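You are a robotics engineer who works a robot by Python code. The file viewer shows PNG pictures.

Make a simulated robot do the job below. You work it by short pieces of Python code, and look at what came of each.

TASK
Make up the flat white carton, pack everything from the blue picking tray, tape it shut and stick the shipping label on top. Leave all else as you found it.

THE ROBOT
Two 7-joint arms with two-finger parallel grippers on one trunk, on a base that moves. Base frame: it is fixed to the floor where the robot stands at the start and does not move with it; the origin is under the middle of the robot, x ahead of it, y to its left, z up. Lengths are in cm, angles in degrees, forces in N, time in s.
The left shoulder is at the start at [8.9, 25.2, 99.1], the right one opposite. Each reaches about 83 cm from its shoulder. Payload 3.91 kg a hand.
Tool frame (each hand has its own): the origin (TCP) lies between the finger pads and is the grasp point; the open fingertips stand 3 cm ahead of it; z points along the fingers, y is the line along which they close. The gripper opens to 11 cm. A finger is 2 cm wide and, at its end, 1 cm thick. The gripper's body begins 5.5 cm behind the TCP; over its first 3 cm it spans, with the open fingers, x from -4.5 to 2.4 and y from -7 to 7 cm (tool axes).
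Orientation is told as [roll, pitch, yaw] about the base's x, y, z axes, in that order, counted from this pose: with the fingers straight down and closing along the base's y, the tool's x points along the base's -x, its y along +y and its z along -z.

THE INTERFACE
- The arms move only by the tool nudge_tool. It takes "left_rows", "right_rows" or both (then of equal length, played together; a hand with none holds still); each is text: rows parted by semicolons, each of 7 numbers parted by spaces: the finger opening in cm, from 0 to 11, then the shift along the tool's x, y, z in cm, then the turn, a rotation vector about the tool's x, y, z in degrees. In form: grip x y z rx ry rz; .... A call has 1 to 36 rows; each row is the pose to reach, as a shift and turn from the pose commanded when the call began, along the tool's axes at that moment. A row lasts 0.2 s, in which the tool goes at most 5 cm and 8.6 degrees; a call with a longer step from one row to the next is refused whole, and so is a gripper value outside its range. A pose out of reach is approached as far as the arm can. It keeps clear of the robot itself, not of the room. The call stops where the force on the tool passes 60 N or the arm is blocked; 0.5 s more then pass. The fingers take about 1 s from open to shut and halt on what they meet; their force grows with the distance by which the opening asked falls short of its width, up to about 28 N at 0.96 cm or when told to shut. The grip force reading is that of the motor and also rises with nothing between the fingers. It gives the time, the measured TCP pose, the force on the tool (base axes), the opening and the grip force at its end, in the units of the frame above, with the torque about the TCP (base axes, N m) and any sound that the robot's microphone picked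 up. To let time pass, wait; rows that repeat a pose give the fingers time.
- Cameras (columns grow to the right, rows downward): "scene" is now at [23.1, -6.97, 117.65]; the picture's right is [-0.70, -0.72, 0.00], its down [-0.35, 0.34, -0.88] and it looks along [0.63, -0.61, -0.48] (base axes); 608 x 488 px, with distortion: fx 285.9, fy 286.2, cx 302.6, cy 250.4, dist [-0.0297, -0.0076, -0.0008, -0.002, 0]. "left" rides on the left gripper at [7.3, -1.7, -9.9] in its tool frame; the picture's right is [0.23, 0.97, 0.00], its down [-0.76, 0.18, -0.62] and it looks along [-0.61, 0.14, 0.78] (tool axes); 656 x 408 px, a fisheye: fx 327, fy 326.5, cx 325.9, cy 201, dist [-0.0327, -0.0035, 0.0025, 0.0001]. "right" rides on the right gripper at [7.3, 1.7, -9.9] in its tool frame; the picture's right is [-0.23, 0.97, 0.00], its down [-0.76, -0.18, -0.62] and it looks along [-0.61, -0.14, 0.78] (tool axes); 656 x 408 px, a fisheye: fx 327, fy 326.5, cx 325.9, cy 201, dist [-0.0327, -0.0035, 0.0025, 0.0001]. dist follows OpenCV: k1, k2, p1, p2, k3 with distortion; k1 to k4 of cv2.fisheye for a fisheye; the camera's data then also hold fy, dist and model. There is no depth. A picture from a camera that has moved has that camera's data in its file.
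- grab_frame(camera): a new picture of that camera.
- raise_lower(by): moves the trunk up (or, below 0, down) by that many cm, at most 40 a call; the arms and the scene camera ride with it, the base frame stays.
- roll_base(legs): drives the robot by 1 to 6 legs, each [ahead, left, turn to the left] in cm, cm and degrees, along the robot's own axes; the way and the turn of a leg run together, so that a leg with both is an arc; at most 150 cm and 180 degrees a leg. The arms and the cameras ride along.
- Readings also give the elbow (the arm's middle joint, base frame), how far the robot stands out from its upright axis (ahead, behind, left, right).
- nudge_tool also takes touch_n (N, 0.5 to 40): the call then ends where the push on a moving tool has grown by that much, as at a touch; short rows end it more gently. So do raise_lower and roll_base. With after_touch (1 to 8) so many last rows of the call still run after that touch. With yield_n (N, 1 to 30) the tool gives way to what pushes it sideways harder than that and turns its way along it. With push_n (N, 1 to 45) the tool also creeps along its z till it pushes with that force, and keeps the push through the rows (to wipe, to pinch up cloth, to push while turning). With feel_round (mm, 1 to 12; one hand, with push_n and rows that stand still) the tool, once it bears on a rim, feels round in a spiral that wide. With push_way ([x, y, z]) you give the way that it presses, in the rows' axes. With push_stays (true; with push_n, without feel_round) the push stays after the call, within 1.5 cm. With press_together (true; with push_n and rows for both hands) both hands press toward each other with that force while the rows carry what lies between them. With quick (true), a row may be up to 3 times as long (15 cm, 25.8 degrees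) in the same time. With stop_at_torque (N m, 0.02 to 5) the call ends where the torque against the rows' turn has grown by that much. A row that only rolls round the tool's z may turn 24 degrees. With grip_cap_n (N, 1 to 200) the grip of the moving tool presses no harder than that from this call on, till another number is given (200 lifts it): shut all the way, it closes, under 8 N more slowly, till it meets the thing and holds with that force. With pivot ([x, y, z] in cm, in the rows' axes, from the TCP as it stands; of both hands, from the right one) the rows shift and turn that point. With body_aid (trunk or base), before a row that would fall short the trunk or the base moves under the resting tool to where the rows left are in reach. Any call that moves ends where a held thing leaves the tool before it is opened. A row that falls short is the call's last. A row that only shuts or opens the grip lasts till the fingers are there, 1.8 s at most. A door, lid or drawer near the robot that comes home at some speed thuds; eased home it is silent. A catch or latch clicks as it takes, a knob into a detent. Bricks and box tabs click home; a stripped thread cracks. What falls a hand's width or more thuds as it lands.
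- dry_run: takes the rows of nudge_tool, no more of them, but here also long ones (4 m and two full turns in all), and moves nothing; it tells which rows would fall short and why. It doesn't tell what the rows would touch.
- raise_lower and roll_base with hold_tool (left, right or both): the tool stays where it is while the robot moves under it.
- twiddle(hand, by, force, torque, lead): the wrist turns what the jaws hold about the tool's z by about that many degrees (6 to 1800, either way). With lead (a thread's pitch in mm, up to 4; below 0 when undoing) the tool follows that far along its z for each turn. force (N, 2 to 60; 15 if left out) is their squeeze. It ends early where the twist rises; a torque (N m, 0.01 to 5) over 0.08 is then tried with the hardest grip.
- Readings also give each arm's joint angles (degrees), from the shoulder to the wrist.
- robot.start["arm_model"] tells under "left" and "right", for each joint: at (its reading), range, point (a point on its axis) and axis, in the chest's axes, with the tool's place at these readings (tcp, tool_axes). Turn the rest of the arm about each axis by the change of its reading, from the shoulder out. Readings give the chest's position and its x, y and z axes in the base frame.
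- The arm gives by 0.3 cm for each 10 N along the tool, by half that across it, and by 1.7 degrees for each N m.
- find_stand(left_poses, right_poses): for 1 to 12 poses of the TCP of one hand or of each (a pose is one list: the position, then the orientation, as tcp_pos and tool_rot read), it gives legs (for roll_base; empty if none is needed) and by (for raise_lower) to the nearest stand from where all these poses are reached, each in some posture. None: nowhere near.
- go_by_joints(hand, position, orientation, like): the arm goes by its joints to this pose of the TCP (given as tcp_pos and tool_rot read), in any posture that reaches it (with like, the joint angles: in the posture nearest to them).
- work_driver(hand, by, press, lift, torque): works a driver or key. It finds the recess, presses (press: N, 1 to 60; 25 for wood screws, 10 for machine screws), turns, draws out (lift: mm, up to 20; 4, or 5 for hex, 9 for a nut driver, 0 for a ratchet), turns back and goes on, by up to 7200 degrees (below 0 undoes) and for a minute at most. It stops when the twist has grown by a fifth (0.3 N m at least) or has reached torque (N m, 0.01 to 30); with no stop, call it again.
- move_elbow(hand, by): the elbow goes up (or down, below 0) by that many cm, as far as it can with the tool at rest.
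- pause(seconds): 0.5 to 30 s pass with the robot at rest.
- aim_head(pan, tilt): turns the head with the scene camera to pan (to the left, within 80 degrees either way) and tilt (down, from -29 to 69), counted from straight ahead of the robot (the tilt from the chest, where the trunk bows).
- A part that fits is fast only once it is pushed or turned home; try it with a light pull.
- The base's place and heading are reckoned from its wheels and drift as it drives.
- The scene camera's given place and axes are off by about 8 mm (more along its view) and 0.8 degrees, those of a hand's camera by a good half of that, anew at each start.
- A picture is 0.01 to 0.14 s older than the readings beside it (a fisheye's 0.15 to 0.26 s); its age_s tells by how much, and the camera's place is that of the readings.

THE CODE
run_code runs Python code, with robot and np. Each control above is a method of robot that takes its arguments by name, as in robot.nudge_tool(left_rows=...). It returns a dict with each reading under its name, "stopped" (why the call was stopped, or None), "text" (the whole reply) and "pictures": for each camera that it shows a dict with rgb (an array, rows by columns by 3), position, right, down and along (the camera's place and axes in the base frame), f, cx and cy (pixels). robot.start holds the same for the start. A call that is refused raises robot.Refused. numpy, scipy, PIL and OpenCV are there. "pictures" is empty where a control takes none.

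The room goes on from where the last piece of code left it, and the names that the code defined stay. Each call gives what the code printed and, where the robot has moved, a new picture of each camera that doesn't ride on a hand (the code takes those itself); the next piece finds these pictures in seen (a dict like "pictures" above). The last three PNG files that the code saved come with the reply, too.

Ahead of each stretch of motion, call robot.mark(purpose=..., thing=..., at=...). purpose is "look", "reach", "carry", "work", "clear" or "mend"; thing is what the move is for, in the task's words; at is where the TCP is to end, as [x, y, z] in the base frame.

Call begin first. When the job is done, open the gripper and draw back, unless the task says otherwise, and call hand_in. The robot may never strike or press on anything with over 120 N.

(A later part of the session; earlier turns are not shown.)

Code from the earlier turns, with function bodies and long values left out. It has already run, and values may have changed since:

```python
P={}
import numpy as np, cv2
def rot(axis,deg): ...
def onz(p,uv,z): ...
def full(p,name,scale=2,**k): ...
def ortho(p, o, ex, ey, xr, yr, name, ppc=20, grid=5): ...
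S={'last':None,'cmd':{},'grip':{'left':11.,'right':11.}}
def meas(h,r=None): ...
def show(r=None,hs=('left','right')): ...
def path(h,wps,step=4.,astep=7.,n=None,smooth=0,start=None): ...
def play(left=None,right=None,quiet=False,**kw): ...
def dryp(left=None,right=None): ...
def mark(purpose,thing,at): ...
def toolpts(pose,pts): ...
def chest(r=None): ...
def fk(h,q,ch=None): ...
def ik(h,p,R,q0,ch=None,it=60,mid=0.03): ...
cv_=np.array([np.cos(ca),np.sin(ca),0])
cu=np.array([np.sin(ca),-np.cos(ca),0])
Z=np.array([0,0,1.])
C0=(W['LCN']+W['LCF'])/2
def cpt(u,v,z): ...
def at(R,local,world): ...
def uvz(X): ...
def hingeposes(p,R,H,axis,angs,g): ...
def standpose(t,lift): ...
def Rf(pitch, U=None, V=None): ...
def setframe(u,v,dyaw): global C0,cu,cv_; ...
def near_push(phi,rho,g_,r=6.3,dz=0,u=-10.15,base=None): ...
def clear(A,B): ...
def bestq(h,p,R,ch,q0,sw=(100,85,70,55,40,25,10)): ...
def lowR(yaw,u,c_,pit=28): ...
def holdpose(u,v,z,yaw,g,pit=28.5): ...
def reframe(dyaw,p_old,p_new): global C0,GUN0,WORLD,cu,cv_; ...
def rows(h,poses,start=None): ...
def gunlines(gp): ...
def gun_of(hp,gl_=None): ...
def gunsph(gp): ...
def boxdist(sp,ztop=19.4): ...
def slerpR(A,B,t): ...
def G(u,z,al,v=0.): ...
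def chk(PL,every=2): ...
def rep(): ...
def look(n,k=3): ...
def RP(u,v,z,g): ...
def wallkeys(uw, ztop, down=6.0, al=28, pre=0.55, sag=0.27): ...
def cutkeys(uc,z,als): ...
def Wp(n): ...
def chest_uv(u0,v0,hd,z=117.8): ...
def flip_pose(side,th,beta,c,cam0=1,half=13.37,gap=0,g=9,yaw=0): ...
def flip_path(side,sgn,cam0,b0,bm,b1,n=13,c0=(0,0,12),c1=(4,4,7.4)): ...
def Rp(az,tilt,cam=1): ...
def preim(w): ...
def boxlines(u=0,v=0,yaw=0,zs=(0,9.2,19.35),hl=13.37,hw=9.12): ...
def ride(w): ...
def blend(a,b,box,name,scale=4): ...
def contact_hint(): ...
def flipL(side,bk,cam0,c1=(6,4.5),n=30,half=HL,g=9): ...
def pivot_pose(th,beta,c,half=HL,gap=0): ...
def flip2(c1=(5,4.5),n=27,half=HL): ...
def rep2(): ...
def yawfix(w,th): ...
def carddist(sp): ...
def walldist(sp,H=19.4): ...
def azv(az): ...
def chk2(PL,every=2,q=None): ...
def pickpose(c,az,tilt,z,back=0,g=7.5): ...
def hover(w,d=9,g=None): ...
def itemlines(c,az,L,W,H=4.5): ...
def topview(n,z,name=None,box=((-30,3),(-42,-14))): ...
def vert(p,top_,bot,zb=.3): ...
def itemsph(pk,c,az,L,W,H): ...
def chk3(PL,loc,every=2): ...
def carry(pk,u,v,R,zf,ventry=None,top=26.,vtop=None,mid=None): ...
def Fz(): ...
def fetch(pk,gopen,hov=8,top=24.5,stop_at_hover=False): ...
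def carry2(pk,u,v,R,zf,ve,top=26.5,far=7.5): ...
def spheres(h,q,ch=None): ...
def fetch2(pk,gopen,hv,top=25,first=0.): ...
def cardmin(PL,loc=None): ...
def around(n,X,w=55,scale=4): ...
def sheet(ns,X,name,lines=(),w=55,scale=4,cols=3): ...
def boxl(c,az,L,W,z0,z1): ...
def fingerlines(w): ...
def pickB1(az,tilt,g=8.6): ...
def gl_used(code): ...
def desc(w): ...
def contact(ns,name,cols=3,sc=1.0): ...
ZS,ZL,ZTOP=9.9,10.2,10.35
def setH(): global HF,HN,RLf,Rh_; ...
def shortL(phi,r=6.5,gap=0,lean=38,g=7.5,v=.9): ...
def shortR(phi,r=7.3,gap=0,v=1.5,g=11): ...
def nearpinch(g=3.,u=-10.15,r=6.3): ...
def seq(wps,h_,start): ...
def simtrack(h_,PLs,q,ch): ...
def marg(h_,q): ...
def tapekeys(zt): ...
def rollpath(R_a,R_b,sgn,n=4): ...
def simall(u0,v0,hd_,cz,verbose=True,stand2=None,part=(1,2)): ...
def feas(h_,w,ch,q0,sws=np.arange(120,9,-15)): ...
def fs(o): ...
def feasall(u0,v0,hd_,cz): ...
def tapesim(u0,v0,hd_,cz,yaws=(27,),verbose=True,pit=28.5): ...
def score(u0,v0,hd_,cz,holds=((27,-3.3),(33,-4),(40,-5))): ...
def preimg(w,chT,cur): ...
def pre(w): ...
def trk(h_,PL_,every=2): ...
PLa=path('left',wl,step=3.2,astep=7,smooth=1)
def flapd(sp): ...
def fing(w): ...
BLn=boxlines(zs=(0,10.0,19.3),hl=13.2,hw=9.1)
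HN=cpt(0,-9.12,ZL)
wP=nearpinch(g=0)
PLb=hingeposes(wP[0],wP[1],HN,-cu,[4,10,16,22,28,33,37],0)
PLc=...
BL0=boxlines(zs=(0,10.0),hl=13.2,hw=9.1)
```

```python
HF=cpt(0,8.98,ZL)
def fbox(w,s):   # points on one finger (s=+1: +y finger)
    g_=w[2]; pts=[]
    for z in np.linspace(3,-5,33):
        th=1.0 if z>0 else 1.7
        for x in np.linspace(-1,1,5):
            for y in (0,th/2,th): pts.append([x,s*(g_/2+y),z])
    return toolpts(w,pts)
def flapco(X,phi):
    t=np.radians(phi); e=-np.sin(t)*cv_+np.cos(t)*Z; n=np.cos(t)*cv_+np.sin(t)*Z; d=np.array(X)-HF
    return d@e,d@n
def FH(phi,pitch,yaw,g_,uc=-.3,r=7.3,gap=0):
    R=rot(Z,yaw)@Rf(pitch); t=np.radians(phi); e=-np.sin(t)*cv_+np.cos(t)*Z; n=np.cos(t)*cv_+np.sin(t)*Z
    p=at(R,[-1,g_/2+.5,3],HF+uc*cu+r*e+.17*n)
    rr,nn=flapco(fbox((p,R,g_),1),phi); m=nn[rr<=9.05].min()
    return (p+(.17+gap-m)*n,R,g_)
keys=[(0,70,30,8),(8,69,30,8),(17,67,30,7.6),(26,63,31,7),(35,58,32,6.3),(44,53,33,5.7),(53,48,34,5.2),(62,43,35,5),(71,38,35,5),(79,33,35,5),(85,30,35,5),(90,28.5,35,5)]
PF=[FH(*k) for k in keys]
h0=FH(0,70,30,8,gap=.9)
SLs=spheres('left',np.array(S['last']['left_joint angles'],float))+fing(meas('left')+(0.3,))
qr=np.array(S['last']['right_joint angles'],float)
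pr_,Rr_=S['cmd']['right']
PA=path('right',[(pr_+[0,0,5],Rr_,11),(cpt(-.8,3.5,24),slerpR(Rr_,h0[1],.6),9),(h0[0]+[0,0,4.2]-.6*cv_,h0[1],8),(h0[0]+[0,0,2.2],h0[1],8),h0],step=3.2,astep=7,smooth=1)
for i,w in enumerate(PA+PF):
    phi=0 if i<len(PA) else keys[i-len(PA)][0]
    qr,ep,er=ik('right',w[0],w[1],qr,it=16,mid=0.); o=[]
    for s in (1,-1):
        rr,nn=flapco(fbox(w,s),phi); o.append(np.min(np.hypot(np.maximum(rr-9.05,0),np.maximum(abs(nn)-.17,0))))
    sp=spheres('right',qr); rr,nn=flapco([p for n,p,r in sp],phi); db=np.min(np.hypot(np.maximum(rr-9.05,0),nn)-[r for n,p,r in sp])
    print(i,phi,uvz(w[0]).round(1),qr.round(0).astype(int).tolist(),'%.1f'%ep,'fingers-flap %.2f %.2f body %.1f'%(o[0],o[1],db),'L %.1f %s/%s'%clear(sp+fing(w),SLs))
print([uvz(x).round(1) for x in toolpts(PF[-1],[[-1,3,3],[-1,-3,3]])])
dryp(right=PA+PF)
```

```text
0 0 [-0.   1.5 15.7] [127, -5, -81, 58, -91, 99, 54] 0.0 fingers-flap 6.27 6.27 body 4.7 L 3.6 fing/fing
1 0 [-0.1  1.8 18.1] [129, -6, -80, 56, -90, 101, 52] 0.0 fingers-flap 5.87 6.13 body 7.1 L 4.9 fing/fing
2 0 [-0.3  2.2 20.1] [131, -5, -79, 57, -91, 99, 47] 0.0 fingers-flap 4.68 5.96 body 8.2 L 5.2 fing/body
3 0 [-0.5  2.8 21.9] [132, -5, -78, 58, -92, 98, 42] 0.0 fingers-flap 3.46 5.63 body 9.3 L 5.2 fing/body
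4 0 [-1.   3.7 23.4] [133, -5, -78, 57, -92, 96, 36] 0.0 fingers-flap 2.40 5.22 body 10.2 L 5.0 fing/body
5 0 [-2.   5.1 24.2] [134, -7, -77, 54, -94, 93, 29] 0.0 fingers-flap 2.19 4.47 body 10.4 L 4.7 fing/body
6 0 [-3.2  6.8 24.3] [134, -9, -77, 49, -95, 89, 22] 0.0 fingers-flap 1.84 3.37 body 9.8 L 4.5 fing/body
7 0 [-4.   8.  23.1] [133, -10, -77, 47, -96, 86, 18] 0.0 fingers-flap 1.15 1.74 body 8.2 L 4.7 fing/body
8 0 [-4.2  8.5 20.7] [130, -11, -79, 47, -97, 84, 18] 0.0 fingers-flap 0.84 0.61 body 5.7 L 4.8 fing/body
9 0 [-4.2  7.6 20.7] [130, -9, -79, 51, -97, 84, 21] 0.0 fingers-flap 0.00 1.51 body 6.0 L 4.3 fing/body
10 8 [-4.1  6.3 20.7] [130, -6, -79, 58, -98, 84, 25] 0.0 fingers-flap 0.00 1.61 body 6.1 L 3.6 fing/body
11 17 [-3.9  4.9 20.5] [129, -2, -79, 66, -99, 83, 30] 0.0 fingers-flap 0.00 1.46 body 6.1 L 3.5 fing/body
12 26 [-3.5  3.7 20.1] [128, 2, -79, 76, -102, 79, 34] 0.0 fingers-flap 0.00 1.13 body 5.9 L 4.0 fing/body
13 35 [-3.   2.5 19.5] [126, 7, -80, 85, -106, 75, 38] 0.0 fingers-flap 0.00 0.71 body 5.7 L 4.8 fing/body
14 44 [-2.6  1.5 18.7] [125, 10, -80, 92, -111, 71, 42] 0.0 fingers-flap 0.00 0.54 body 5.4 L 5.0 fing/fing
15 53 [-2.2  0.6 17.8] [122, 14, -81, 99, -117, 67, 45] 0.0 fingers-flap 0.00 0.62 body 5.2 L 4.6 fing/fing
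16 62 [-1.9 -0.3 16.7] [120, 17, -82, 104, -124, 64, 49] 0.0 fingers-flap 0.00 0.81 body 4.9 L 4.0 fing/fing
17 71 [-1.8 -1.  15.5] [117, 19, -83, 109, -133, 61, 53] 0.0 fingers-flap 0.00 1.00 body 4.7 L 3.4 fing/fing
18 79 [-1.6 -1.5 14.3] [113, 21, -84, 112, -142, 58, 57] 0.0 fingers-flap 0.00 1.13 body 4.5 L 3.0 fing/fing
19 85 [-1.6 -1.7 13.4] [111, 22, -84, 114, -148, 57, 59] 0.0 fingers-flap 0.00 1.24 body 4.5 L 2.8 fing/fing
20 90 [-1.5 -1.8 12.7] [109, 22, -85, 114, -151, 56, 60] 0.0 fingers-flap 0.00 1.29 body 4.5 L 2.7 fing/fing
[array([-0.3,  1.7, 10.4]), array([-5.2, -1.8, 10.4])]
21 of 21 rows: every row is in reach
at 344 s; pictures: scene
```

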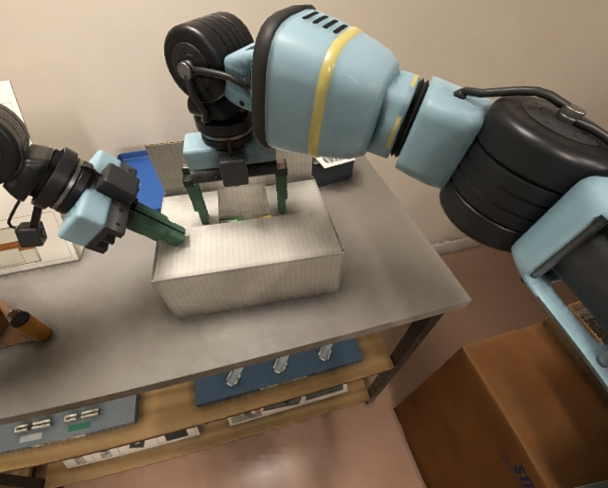

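```python
PF=[FH(*k,uc=-1.3) for k in keys]; h0=FH(0,70,30,8.4,uc=-1.3,gap=.8)
PA=path('right',[(pr_+[0,0,5],Rr_,11),(cpt(-1.2,3.5,24),slerpR(Rr_,h0[1],.6),9.3),(h0[0]+[0,0,4.2]-.5*cv_,h0[1],8.4),(h0[0]+[0,0,2.2]-.2*cv_,h0[1],8.4),h0],step=3.2,astep=7,smooth=1)
mark('reach','far long flap of the carton',h0[0])
play(right=PA)
look(217)
BLf=[(cpt(-13,8.98,19.25),cpt(13,8.98,19.25)),(cpt(-13,8.98,10.2),cpt(13,8.98,10.2))]
full(P['r217'],'c.png',scale=2,lines=BLf); full(P['s217'],'a.png',scale=2,lines=BL0); show(hs=('left',))
print(desc(meas('right')),desc(h0))
```

```text
t 346.2 stopped: None
  right [67.88, -21.0, 103.6] [-0.3, 19.0, -166.4] F [-0.7, -0.5, 0.8] T [0.03, 0.01, 0.05] w 8.37 g 0.1 
     q [133.5, -11.5, -77.3, 46.0, -95.3, 87.2, 20.0] elb [35.87, -36.57, 113.32]
  > right hand out of reach, approached as far as the arm can: row 8 (row 8: the arm would meet the robot's body; short by 0.9 cm and 2.0 degrees)
  > right joints allow a turn about the tool's z of: [150.0, -90.0]
  > stops so far: 1
t 346.2 stopped: None
  left [59.68, -12.23, 93.32] [6.0, -36.3, -108.4] F [5.1, -3.6, 13.0] T [-0.18, -0.08, 0.08] w 0.27 g 0.0 
     q [90.7, 48.7, -45.6, 114.1, 89.8, -80.4, -25.5] elb [53.6, 26.11, 95.64]
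  > right hand out of reach, approached as far as the arm can: row 8 (row 8: the arm would meet the robot's body; short by 0.9 cm and 2.0 degrees)
  > right joints allow a turn about the tool's z of: [150.0, -90.0]
  > stops so far: 1
tcp [-4.6  7.3 23.6]  x [-0.45  0.83  0.33] y [ 0.88  0.48 -0.  ] z [-0.16  0.28 -0.95] g  tcp [-5.3  8.3 20.7]  x [-0.47  0.81  0.34] y [0.87 0.5  0.  ] z [-0.17  0.3  -0.94] g 8.4
at 346 s; pictures: scene, c.png, a.png
```

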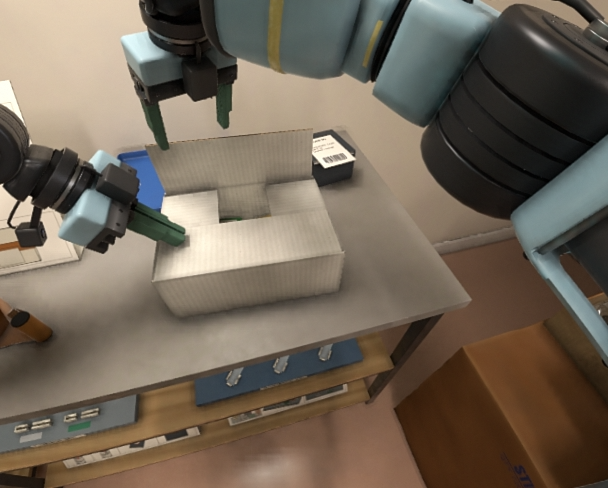

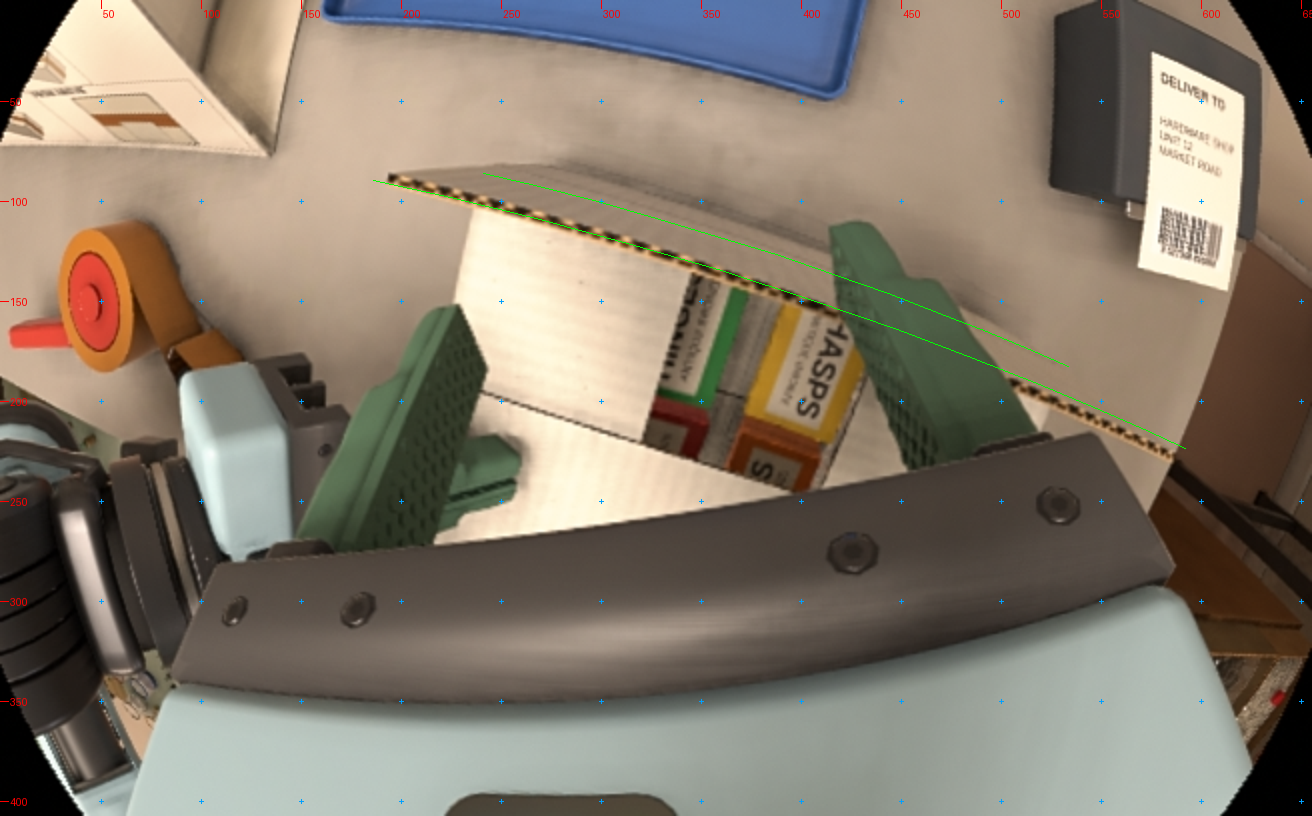

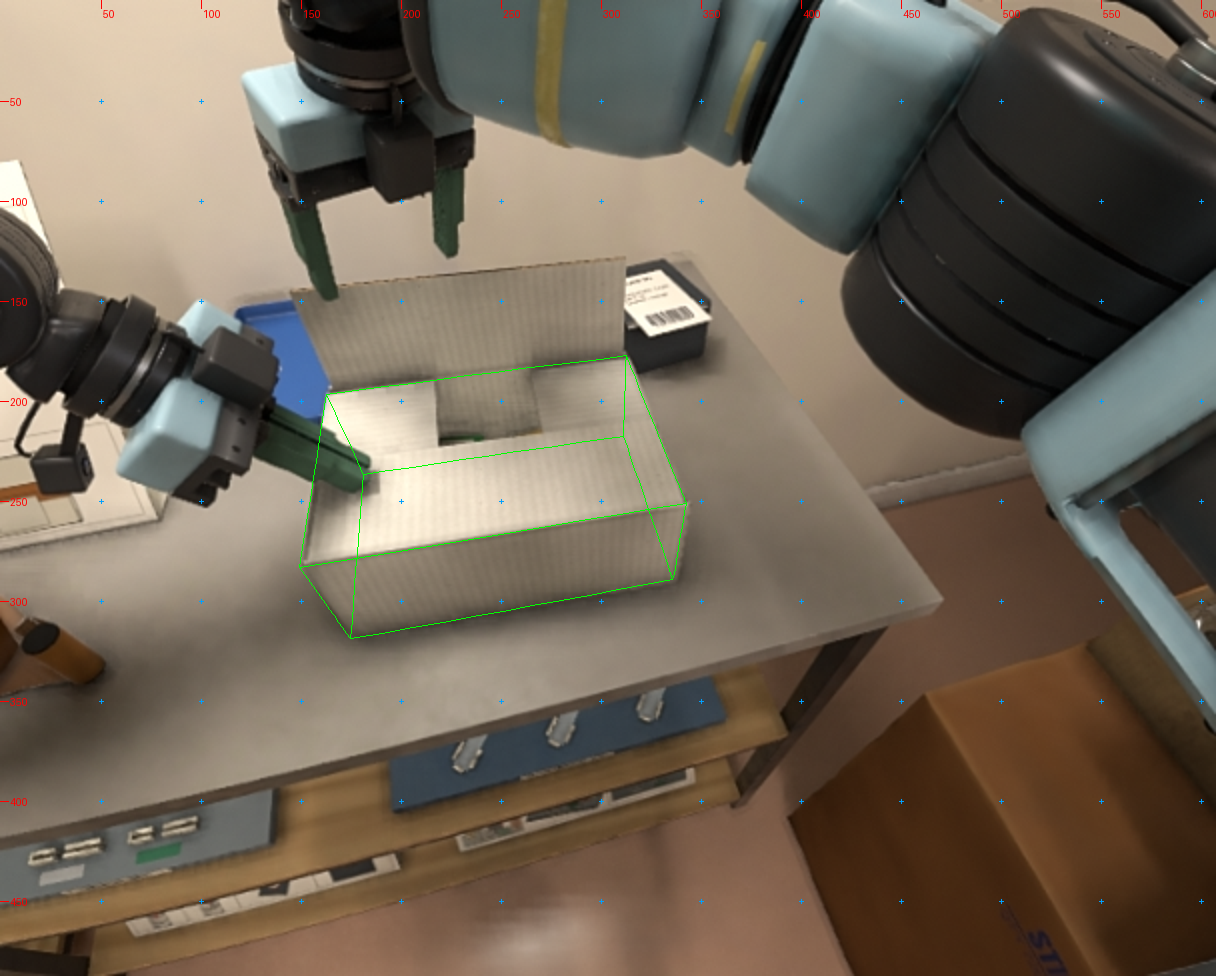

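```python
print(desc(S['cmd']['right']))
keys=[(0,63,30,8.6),(8,63,30,8.4),(17,62,30,7.8),(26,60,31,7.2),(35,57,32,6.5),(44,53,33,5.8),(53,48,34,5.2),(62,43,35,5),(71,38,35,5),(79,33,35,5),(85,30,35,5),(90,28.5,35,5)]
UC=-1.0
PF=[FH(*k,uc=UC) for k in keys]; h0=FH(0,63,30,8.8,uc=UC,gap=.6)
PA=[(h0[0]+[0,0,2.6]-.5*cv_,slerpR(S['cmd']['right'][1],h0[1],.8),8.8),(h0[0]+[0,0,1.3]-.2*cv_,h0[1],8.8),h0]
qr=np.array(S['last']['right_joint angles'],float)
for i,w in enumerate([meas('right')+(8.4,)]+PA+PF):
    phi=0 if i<=len(PA) else keys[i-len(PA)-1][0]
    qr,ep,er=ik('right',w[0],w[1],qr,it=16,mid=0.); o=[]
    for s in (1,-1):
        rr,nn=flapco(fbox(w,s),phi); o.append(np.min(np.hypot(np.maximum(rr-9.05,0),np.maximum(abs(nn)-.17,0))))
    print(i,phi,uvz(w[0]).round(1),qr.round(0).astype(int).tolist(),'%.1f'%ep,'fingers-flap %.2f %.2f'%(o[0],o[1]),'L %.1f %s/%s'%clear(spheres('right',qr)+fing(w),SLs))
dryp(right=PA+PF)
```

```text
tcp [-4.6  7.3 23.6]  x [-0.45  0.83  0.33] y [ 0.88  0.48 -0.  ] z [-0.16  0.28 -0.95] g 
0 0 [-4.6  7.3 23.6] [133, -11, -77, 46, -95, 87, 20] 0.0 fingers-flap 1.24 2.63 L 3.6 fing/body
1 0 [-5.   7.3 23.2] [132, -7, -78, 56, -98, 81, 25] 0.0 fingers-flap 1.08 2.45 L 3.2 fing/body
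2 0 [-5.   7.6 21.9] [130, -6, -79, 59, -100, 79, 26] 0.0 fingers-flap 0.82 1.50 L 3.1 fing/body
3 0 [-5.   7.8 20.6] [129, -5, -79, 59, -101, 78, 26] 0.0 fingers-flap 0.48 1.23 L 3.3 fing/body
4 0 [-4.9  7.3 20.6] [129, -4, -79, 61, -101, 78, 27] 0.0 fingers-flap 0.00 1.73 L 3.2 fing/body
5 8 [-4.8  6.1 20.7] [129, -3, -80, 66, -101, 79, 30] 0.0 fingers-flap 0.00 1.70 L 2.7 fing/body
6 17 [-4.5  4.8 20.5] [129, 0, -80, 72, -102, 78, 33] 0.0 fingers-flap 0.00 1.46 L 2.7 fing/body
7 26 [-4.2  3.5 20. ] [128, 3, -80, 78, -104, 77, 36] 0.0 fingers-flap 0.00 1.23 L 3.2 fing/body
8 35 [-3.8  2.4 19.5] [127, 6, -81, 85, -107, 74, 39] 0.0 fingers-flap 0.00 0.83 L 4.0 fing/body
9 44 [-3.3  1.5 18.7] [125, 9, -81, 92, -111, 71, 42] 0.0 fingers-flap 0.00 0.58 L 4.4 fing/fing
10 53 [-2.9  0.6 17.8] [123, 13, -82, 98, -117, 67, 46] 0.0 fingers-flap 0.00 0.62 L 4.2 fing/fing
11 62 [-2.6 -0.3 16.7] [121, 16, -83, 104, -124, 63, 50] 0.0 fingers-flap 0.00 0.81 L 3.5 fing/fing
12 71 [-2.5 -1.  15.5] [118, 18, -84, 108, -133, 61, 54] 0.0 fingers-flap 0.00 1.00 L 2.8 fing/fing
13 79 [-2.3 -1.5 14.3] [114, 20, -85, 112, -142, 58, 58] 0.0 fingers-flap 0.00 1.13 L 2.4 fing/fing
14 85 [-2.3 -1.7 13.4] [111, 21, -85, 113, -148, 57, 61] 0.0 fingers-flap 0.00 1.24 L 2.2 fing/fing
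15 90 [-2.2 -1.8 12.7] [110, 21, -86, 114, -152, 56, 62] 0.0 fingers-flap 0.00 1.29 L 2.0 fing/fing
15 of 15 rows: every row is in reach
at 346 s; pictures: scene
```

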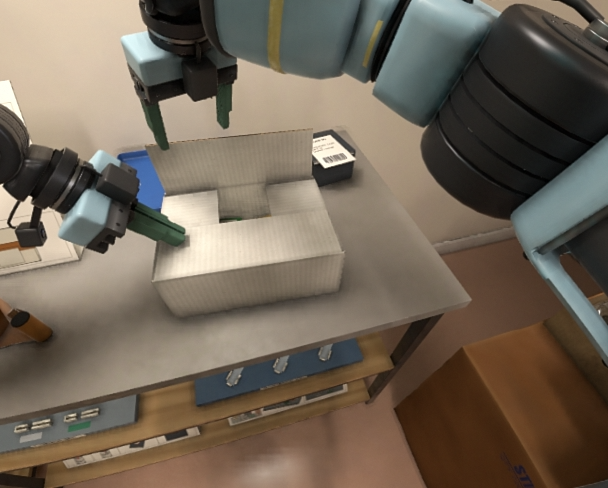

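```python
h0=FH(0,63,30,8.8,uc=UC,gap=.8)
PA=[(h0[0]+[0,0,2.6]-.5*cv_,slerpR(S['cmd']['right'][1],h0[1],.8),8.8),(h0[0]+[0,0,1.3]-.1*cv_,h0[1],8.8),h0]
wH=(PF[-1][0]-[0,0,.35],PF[-1][1],5)
mark('work','far long flap of the carton',wH[0])
play(right=PA+PF+[wH],touch_n=25)
look(218)
full(P['r218'],'c.png',scale=2,lines=BL0); full(P['s218'],'a.png',scale=2,lines=BL0); full(P['l218'],'b.png',scale=2,lines=BL0); show(hs=('left',))
print(desc(meas('right')),desc(wH))
```

```text
!! off right [-0.17 -0.08  0.37] 0.9403029817601611
t 353.8 stopped: None
  right [58.25, -21.03, 92.65] [0.4, 62.4, -159.5] F [0.5, 0.4, 10.0] T [0.05, -0.21, 0.0] w 4.98 g 0.1 
     q [109.4, 21.2, -85.4, 114.0, -152.7, 55.9, 61.9] elb [27.98, -53.86, 99.49]
  > right joints allow a turn about the tool's z of: [160.0, -280.0]
  > stops so far: 1
t 353.8 stopped: None
  left [59.48, -12.25, 93.39] [5.7, -36.4, -108.6] F [1.8, -1.6, 11.5] T [-0.19, 0.03, 0.02] w 0.31 g 0.1 
     q [90.8, 48.6, -45.6, 114.1, 90.1, -80.6, -25.5] elb [53.6, 26.11, 95.64]
  > right joints allow a turn about the tool's z of: [160.0, -280.0]
  > stops so far: 1
tcp [-2.1 -2.  12.7]  x [-0.27  0.38  0.89] y [0.82 0.58 0.  ] z [-0.51  0.73 -0.46] g  tcp [-2.2 -1.8 12.3]  x [-0.27  0.39  0.88] y [0.82 0.57 0.  ] z [-0.5   0.72 -0.48] g 5
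at 354 s; pictures: scene, c.png, a.png, b.png
```

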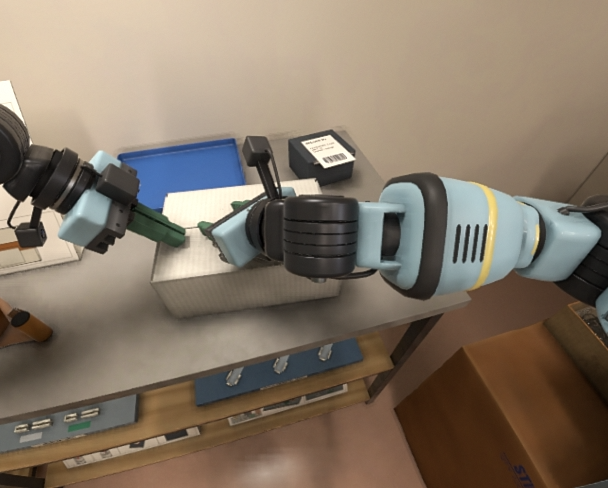

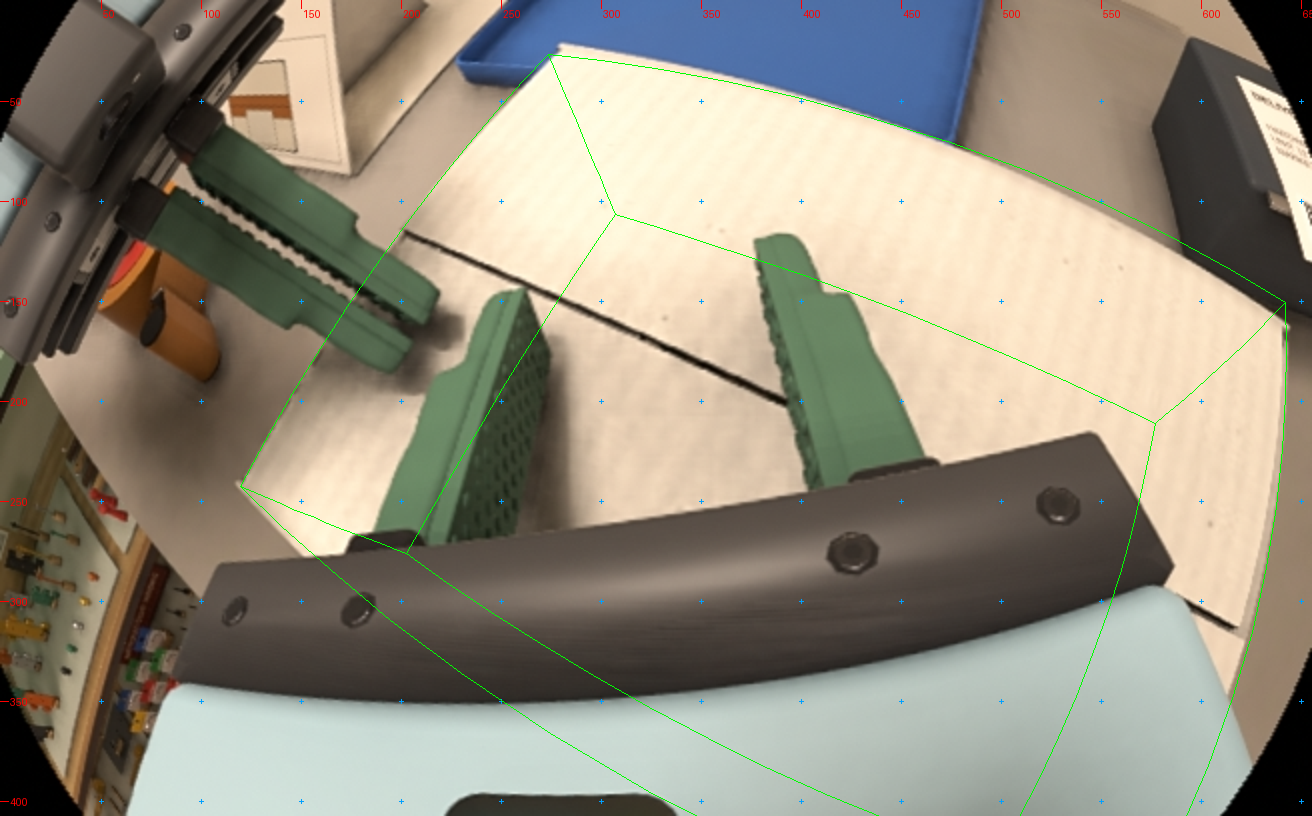

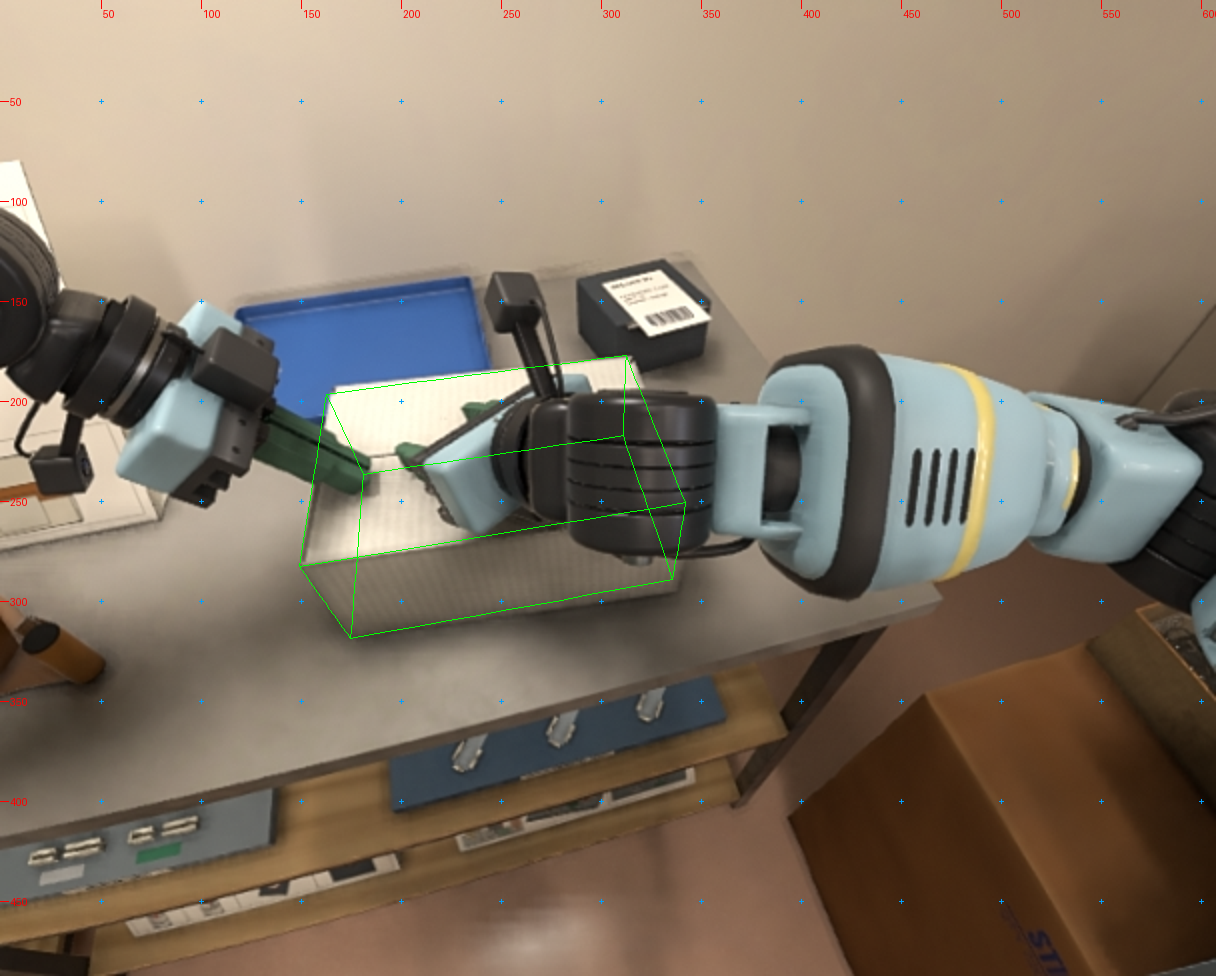

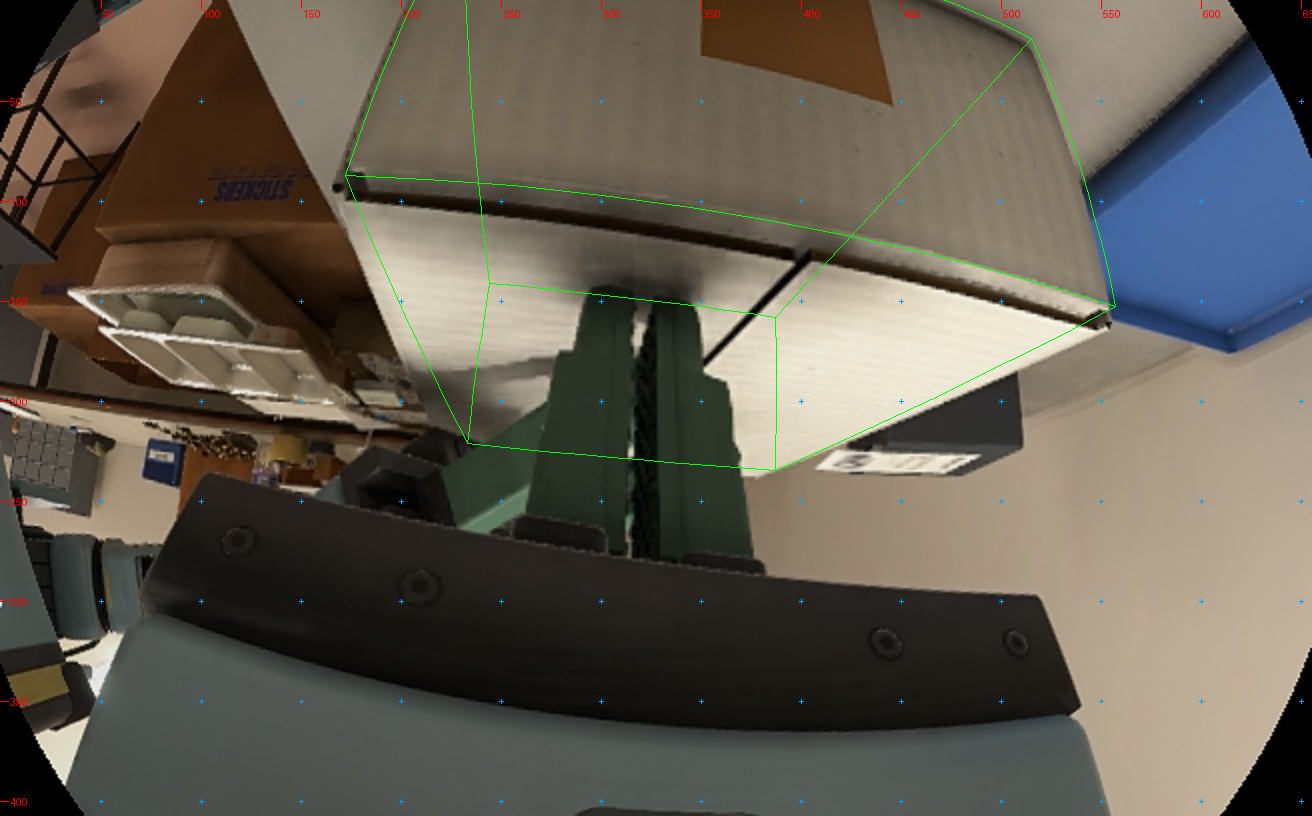

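```python
print([uvz(x).round(2) for x in toolpts(meas('right'),[[-1,3,3],[-1,-3,3]])],uvz(toolpts(meas('left'),[[1,-.6,3]])[0]).round(2))
ortho(P['r218'],cpt(0,0,10.38),cu,-cv_,(-16,16),(-12,12),'a.png',ppc=40,grid=2)
ortho(P['l218'],cpt(0,0,10.38),cu,-cv_,(-16,16),(-12,12),'b.png',ppc=40,grid=2)
ortho(P['s218'],cpt(0,0,10.38),cu,-cv_,(-16,16),(-12,12),'c.png',ppc=40,grid=2)
```

```text
[array([-0.9 ,  1.58, 10.43]), array([-5.81, -1.88, 10.41])] [-9.91 -3.4  10.4 ]
at 354 s; pictures: a.png, b.png, c.png
```

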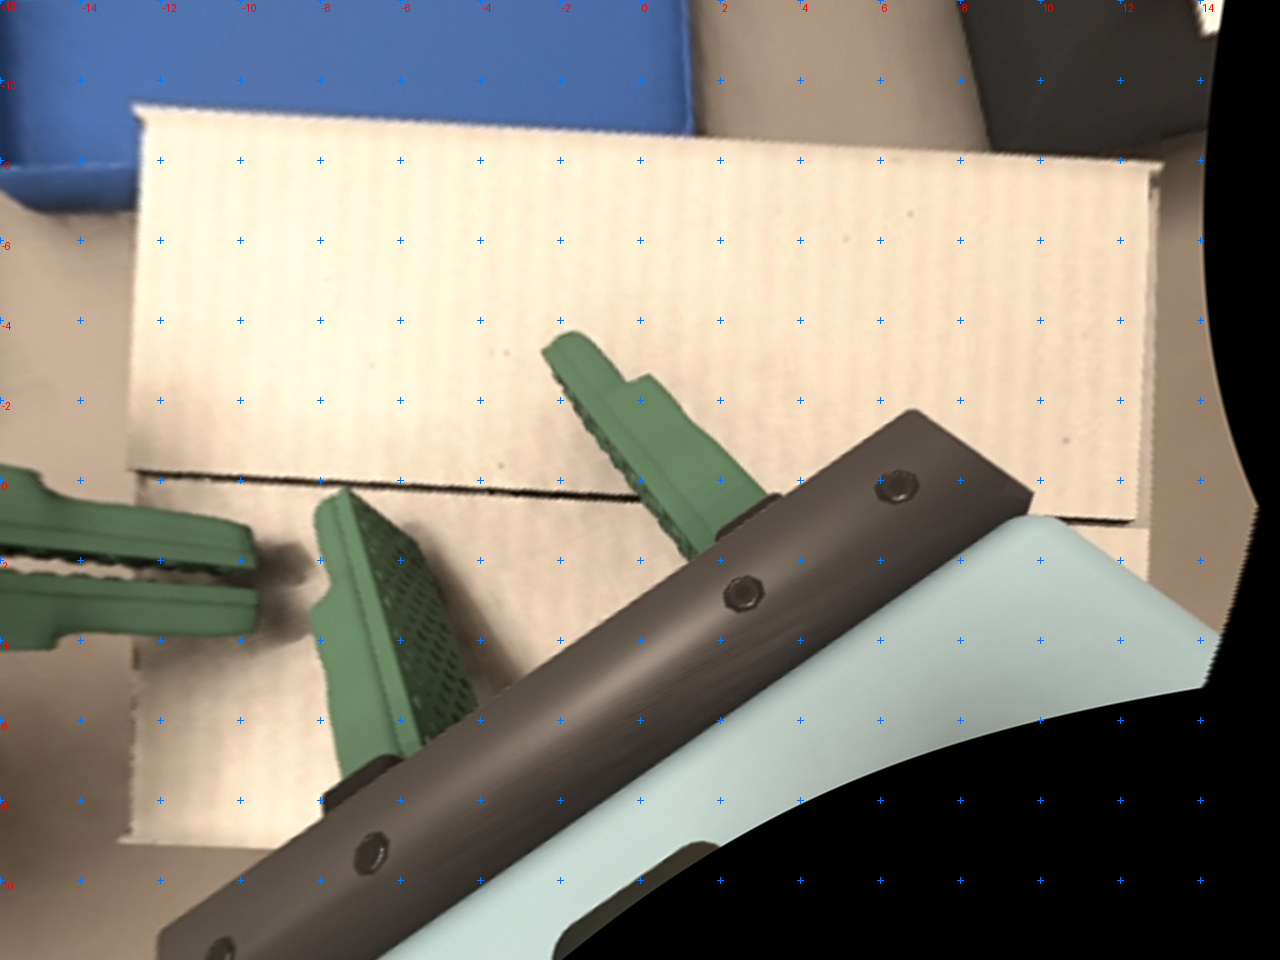

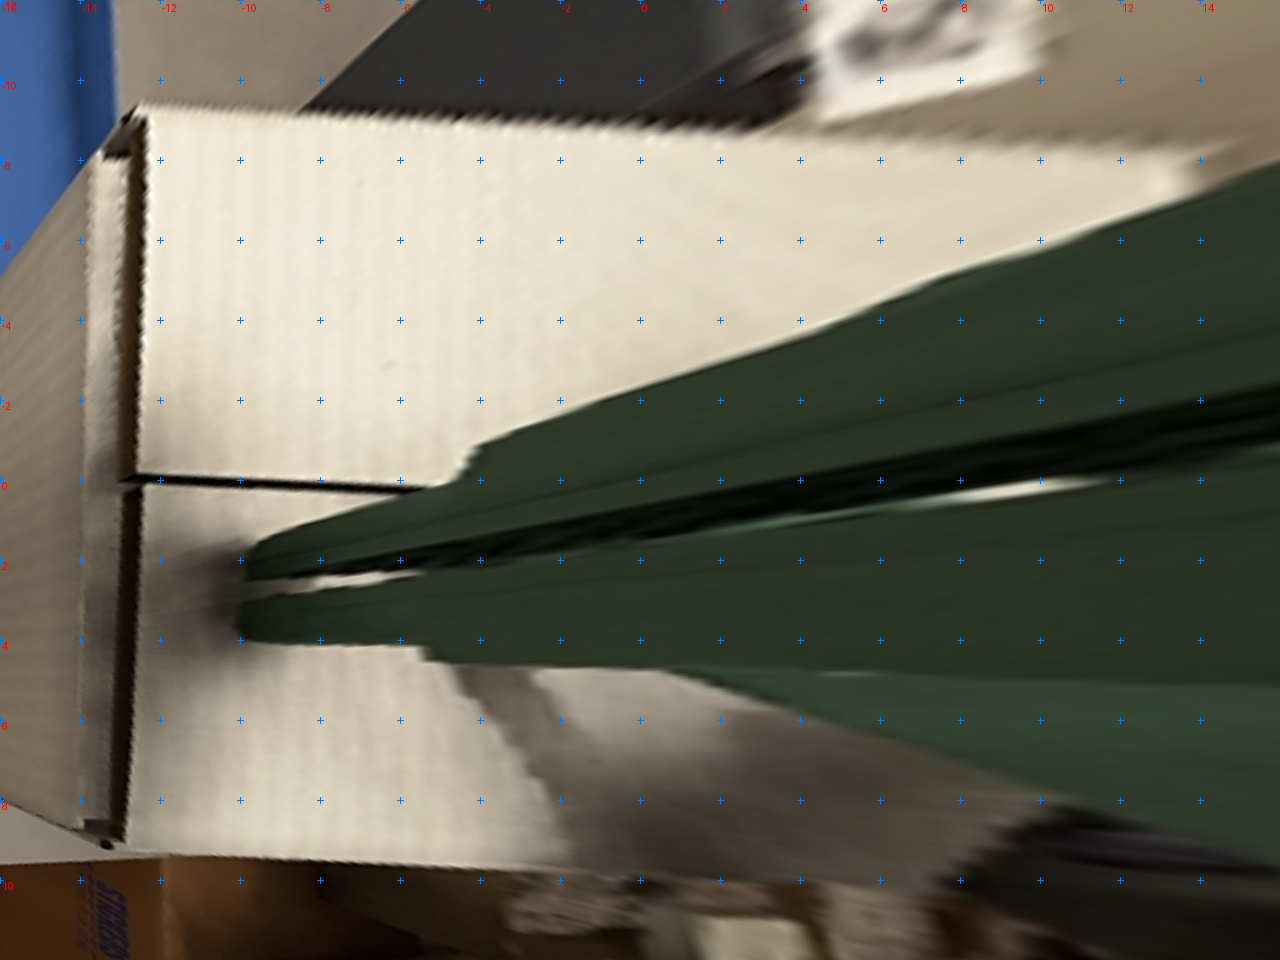

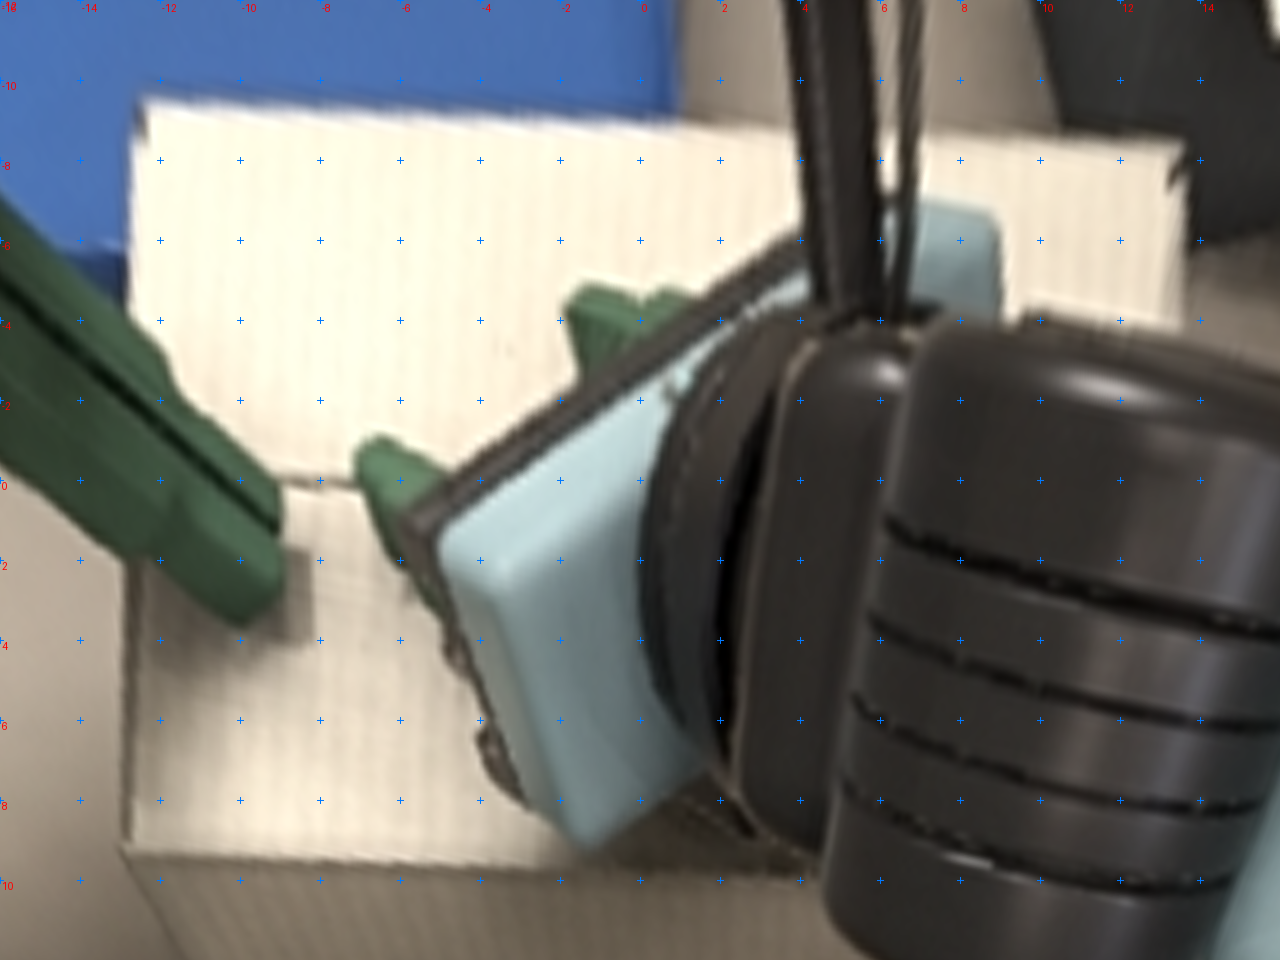

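```python
old=(C0.copy(),cu.copy(),cv_.copy())
setframe(0.05,-0.45,-2.55); UVZ=np.array([cu,cv_,Z]); print(C0,cu)
BL0=boxlines(zs=(0,10.0),hl=13.2,hw=9.1)+[(cpt(-12.7,0,10.4),cpt(12.7,0,10.4))]
full(P['l218'],'b.png',scale=2,lines=BL0); full(P['r218'],'c.png',scale=2,lines=BL0)
tc=[uvz(onz(P['s212'],uv,C0[2])).round(1) for uv in ((471,299),(200,366),(0,410),(375,170))]; print('table',tc)
ch=chest(); wR=S['cmd']['right']; qr=np.array(S['last']['right_joint angles'],float)
ql=np.array([133,-4,-86,88,55,-99,98.]); SL=[]
for k in [(16,ZTOP+3,87),(15.5,ZTOP-4,87)]+tapekeys(ZTOP)[1:5]:
    w=G(*k)
    for _ in range(2): ql,ep,er=ik('left',w[0],w[1],ql,ch,it=25,mid=0.0)
    SL.append(spheres('left',ql,ch)+gunsph(gun_of(w)))
for s,m,q in feas('right',wR,ch,qr,np.arange(80,29,-8)):
    sp=spheres('right',q,ch); print(s,m,q.round(0),'elb',uvz(fk('right',q,ch)[2][3]).round(0),[ '%.1f %s/%s'%clear(x,sp) for x in SL])
```

```text
frame [ 59.14 -23.49  79.95] yaw -17.6
[ 59.14 -23.49  79.95] [-0.3  -0.95  0.  ]
table [array([ 35.4, -13.9,   0. ]), array([ -8.5, -17.4,   0. ]), array([-35. , -19.5,   0. ]), array([31.8, 24.5,  0. ])]
80 12 [ 109.   21.  -85.  113. -152.   56.   61.] elb [ 38. -21.  19.] ['5.7 cam/fore9', '-1.1 cam/fore9', '-1.4 cam/fore9', '2.4 cam/fore9', '3.0 cam/fore9', '1.0 roller/body']
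72 11 [ 102.   20.  -78.  113. -152.   59.   54.] elb [ 38. -21.  16.] ['6.2 roller/body', '-0.1 cam/fore9', '-0.4 cam/fore9', '3.4 cam/fore9', '3.9 roller/body', '1.0 roller/body']
64 11 [  95.   18.  -71.  113. -153.   62.   47.] elb [ 37. -22.  13.] ['6.2 roller/body', '1.0 cam/fore9', '0.6 cam/fore9', '4.4 cam/fore9', '3.9 roller/body', '1.0 roller/body']
56 10 [  89.   16.  -65.  113. -154.   66.   40.] elb [ 35. -23.  10.] ['6.2 roller/body', '2.0 cam/fore9', '1.5 cam/fore9', '5.0 roller/body', '3.9 roller/body', '1.0 roller/body']
48 8 [  83.   13.  -58.  113. -155.   69.   33.] elb [ 33. -25.   7.] ['6.2 roller/body', '3.0 cam/fore9', '2.5 cam/fore9', '5.0 roller/body', '3.9 roller/body', '1.0 roller/body']
40 7 [  78.    9.  -53.  113. -157.   71.   27.] elb [ 31. -26.   5.] ['6.2 roller/body', '3.9 cam/fore9', '3.2 cam/wrist', '5.0 roller/body', '3.9 roller/body', '1.0 roller/body']
32 5 [  73.    5.  -47.  113. -159.   74.   20.] elb [ 29. -28.   3.] ['6.2 roller/body', '4.8 cam/wrist', '3.2 cam/wrist', '5.0 roller/body', '3.9 roller/body', '1.0 roller/body']
at 354 s; pictures: b.png, c.png
```

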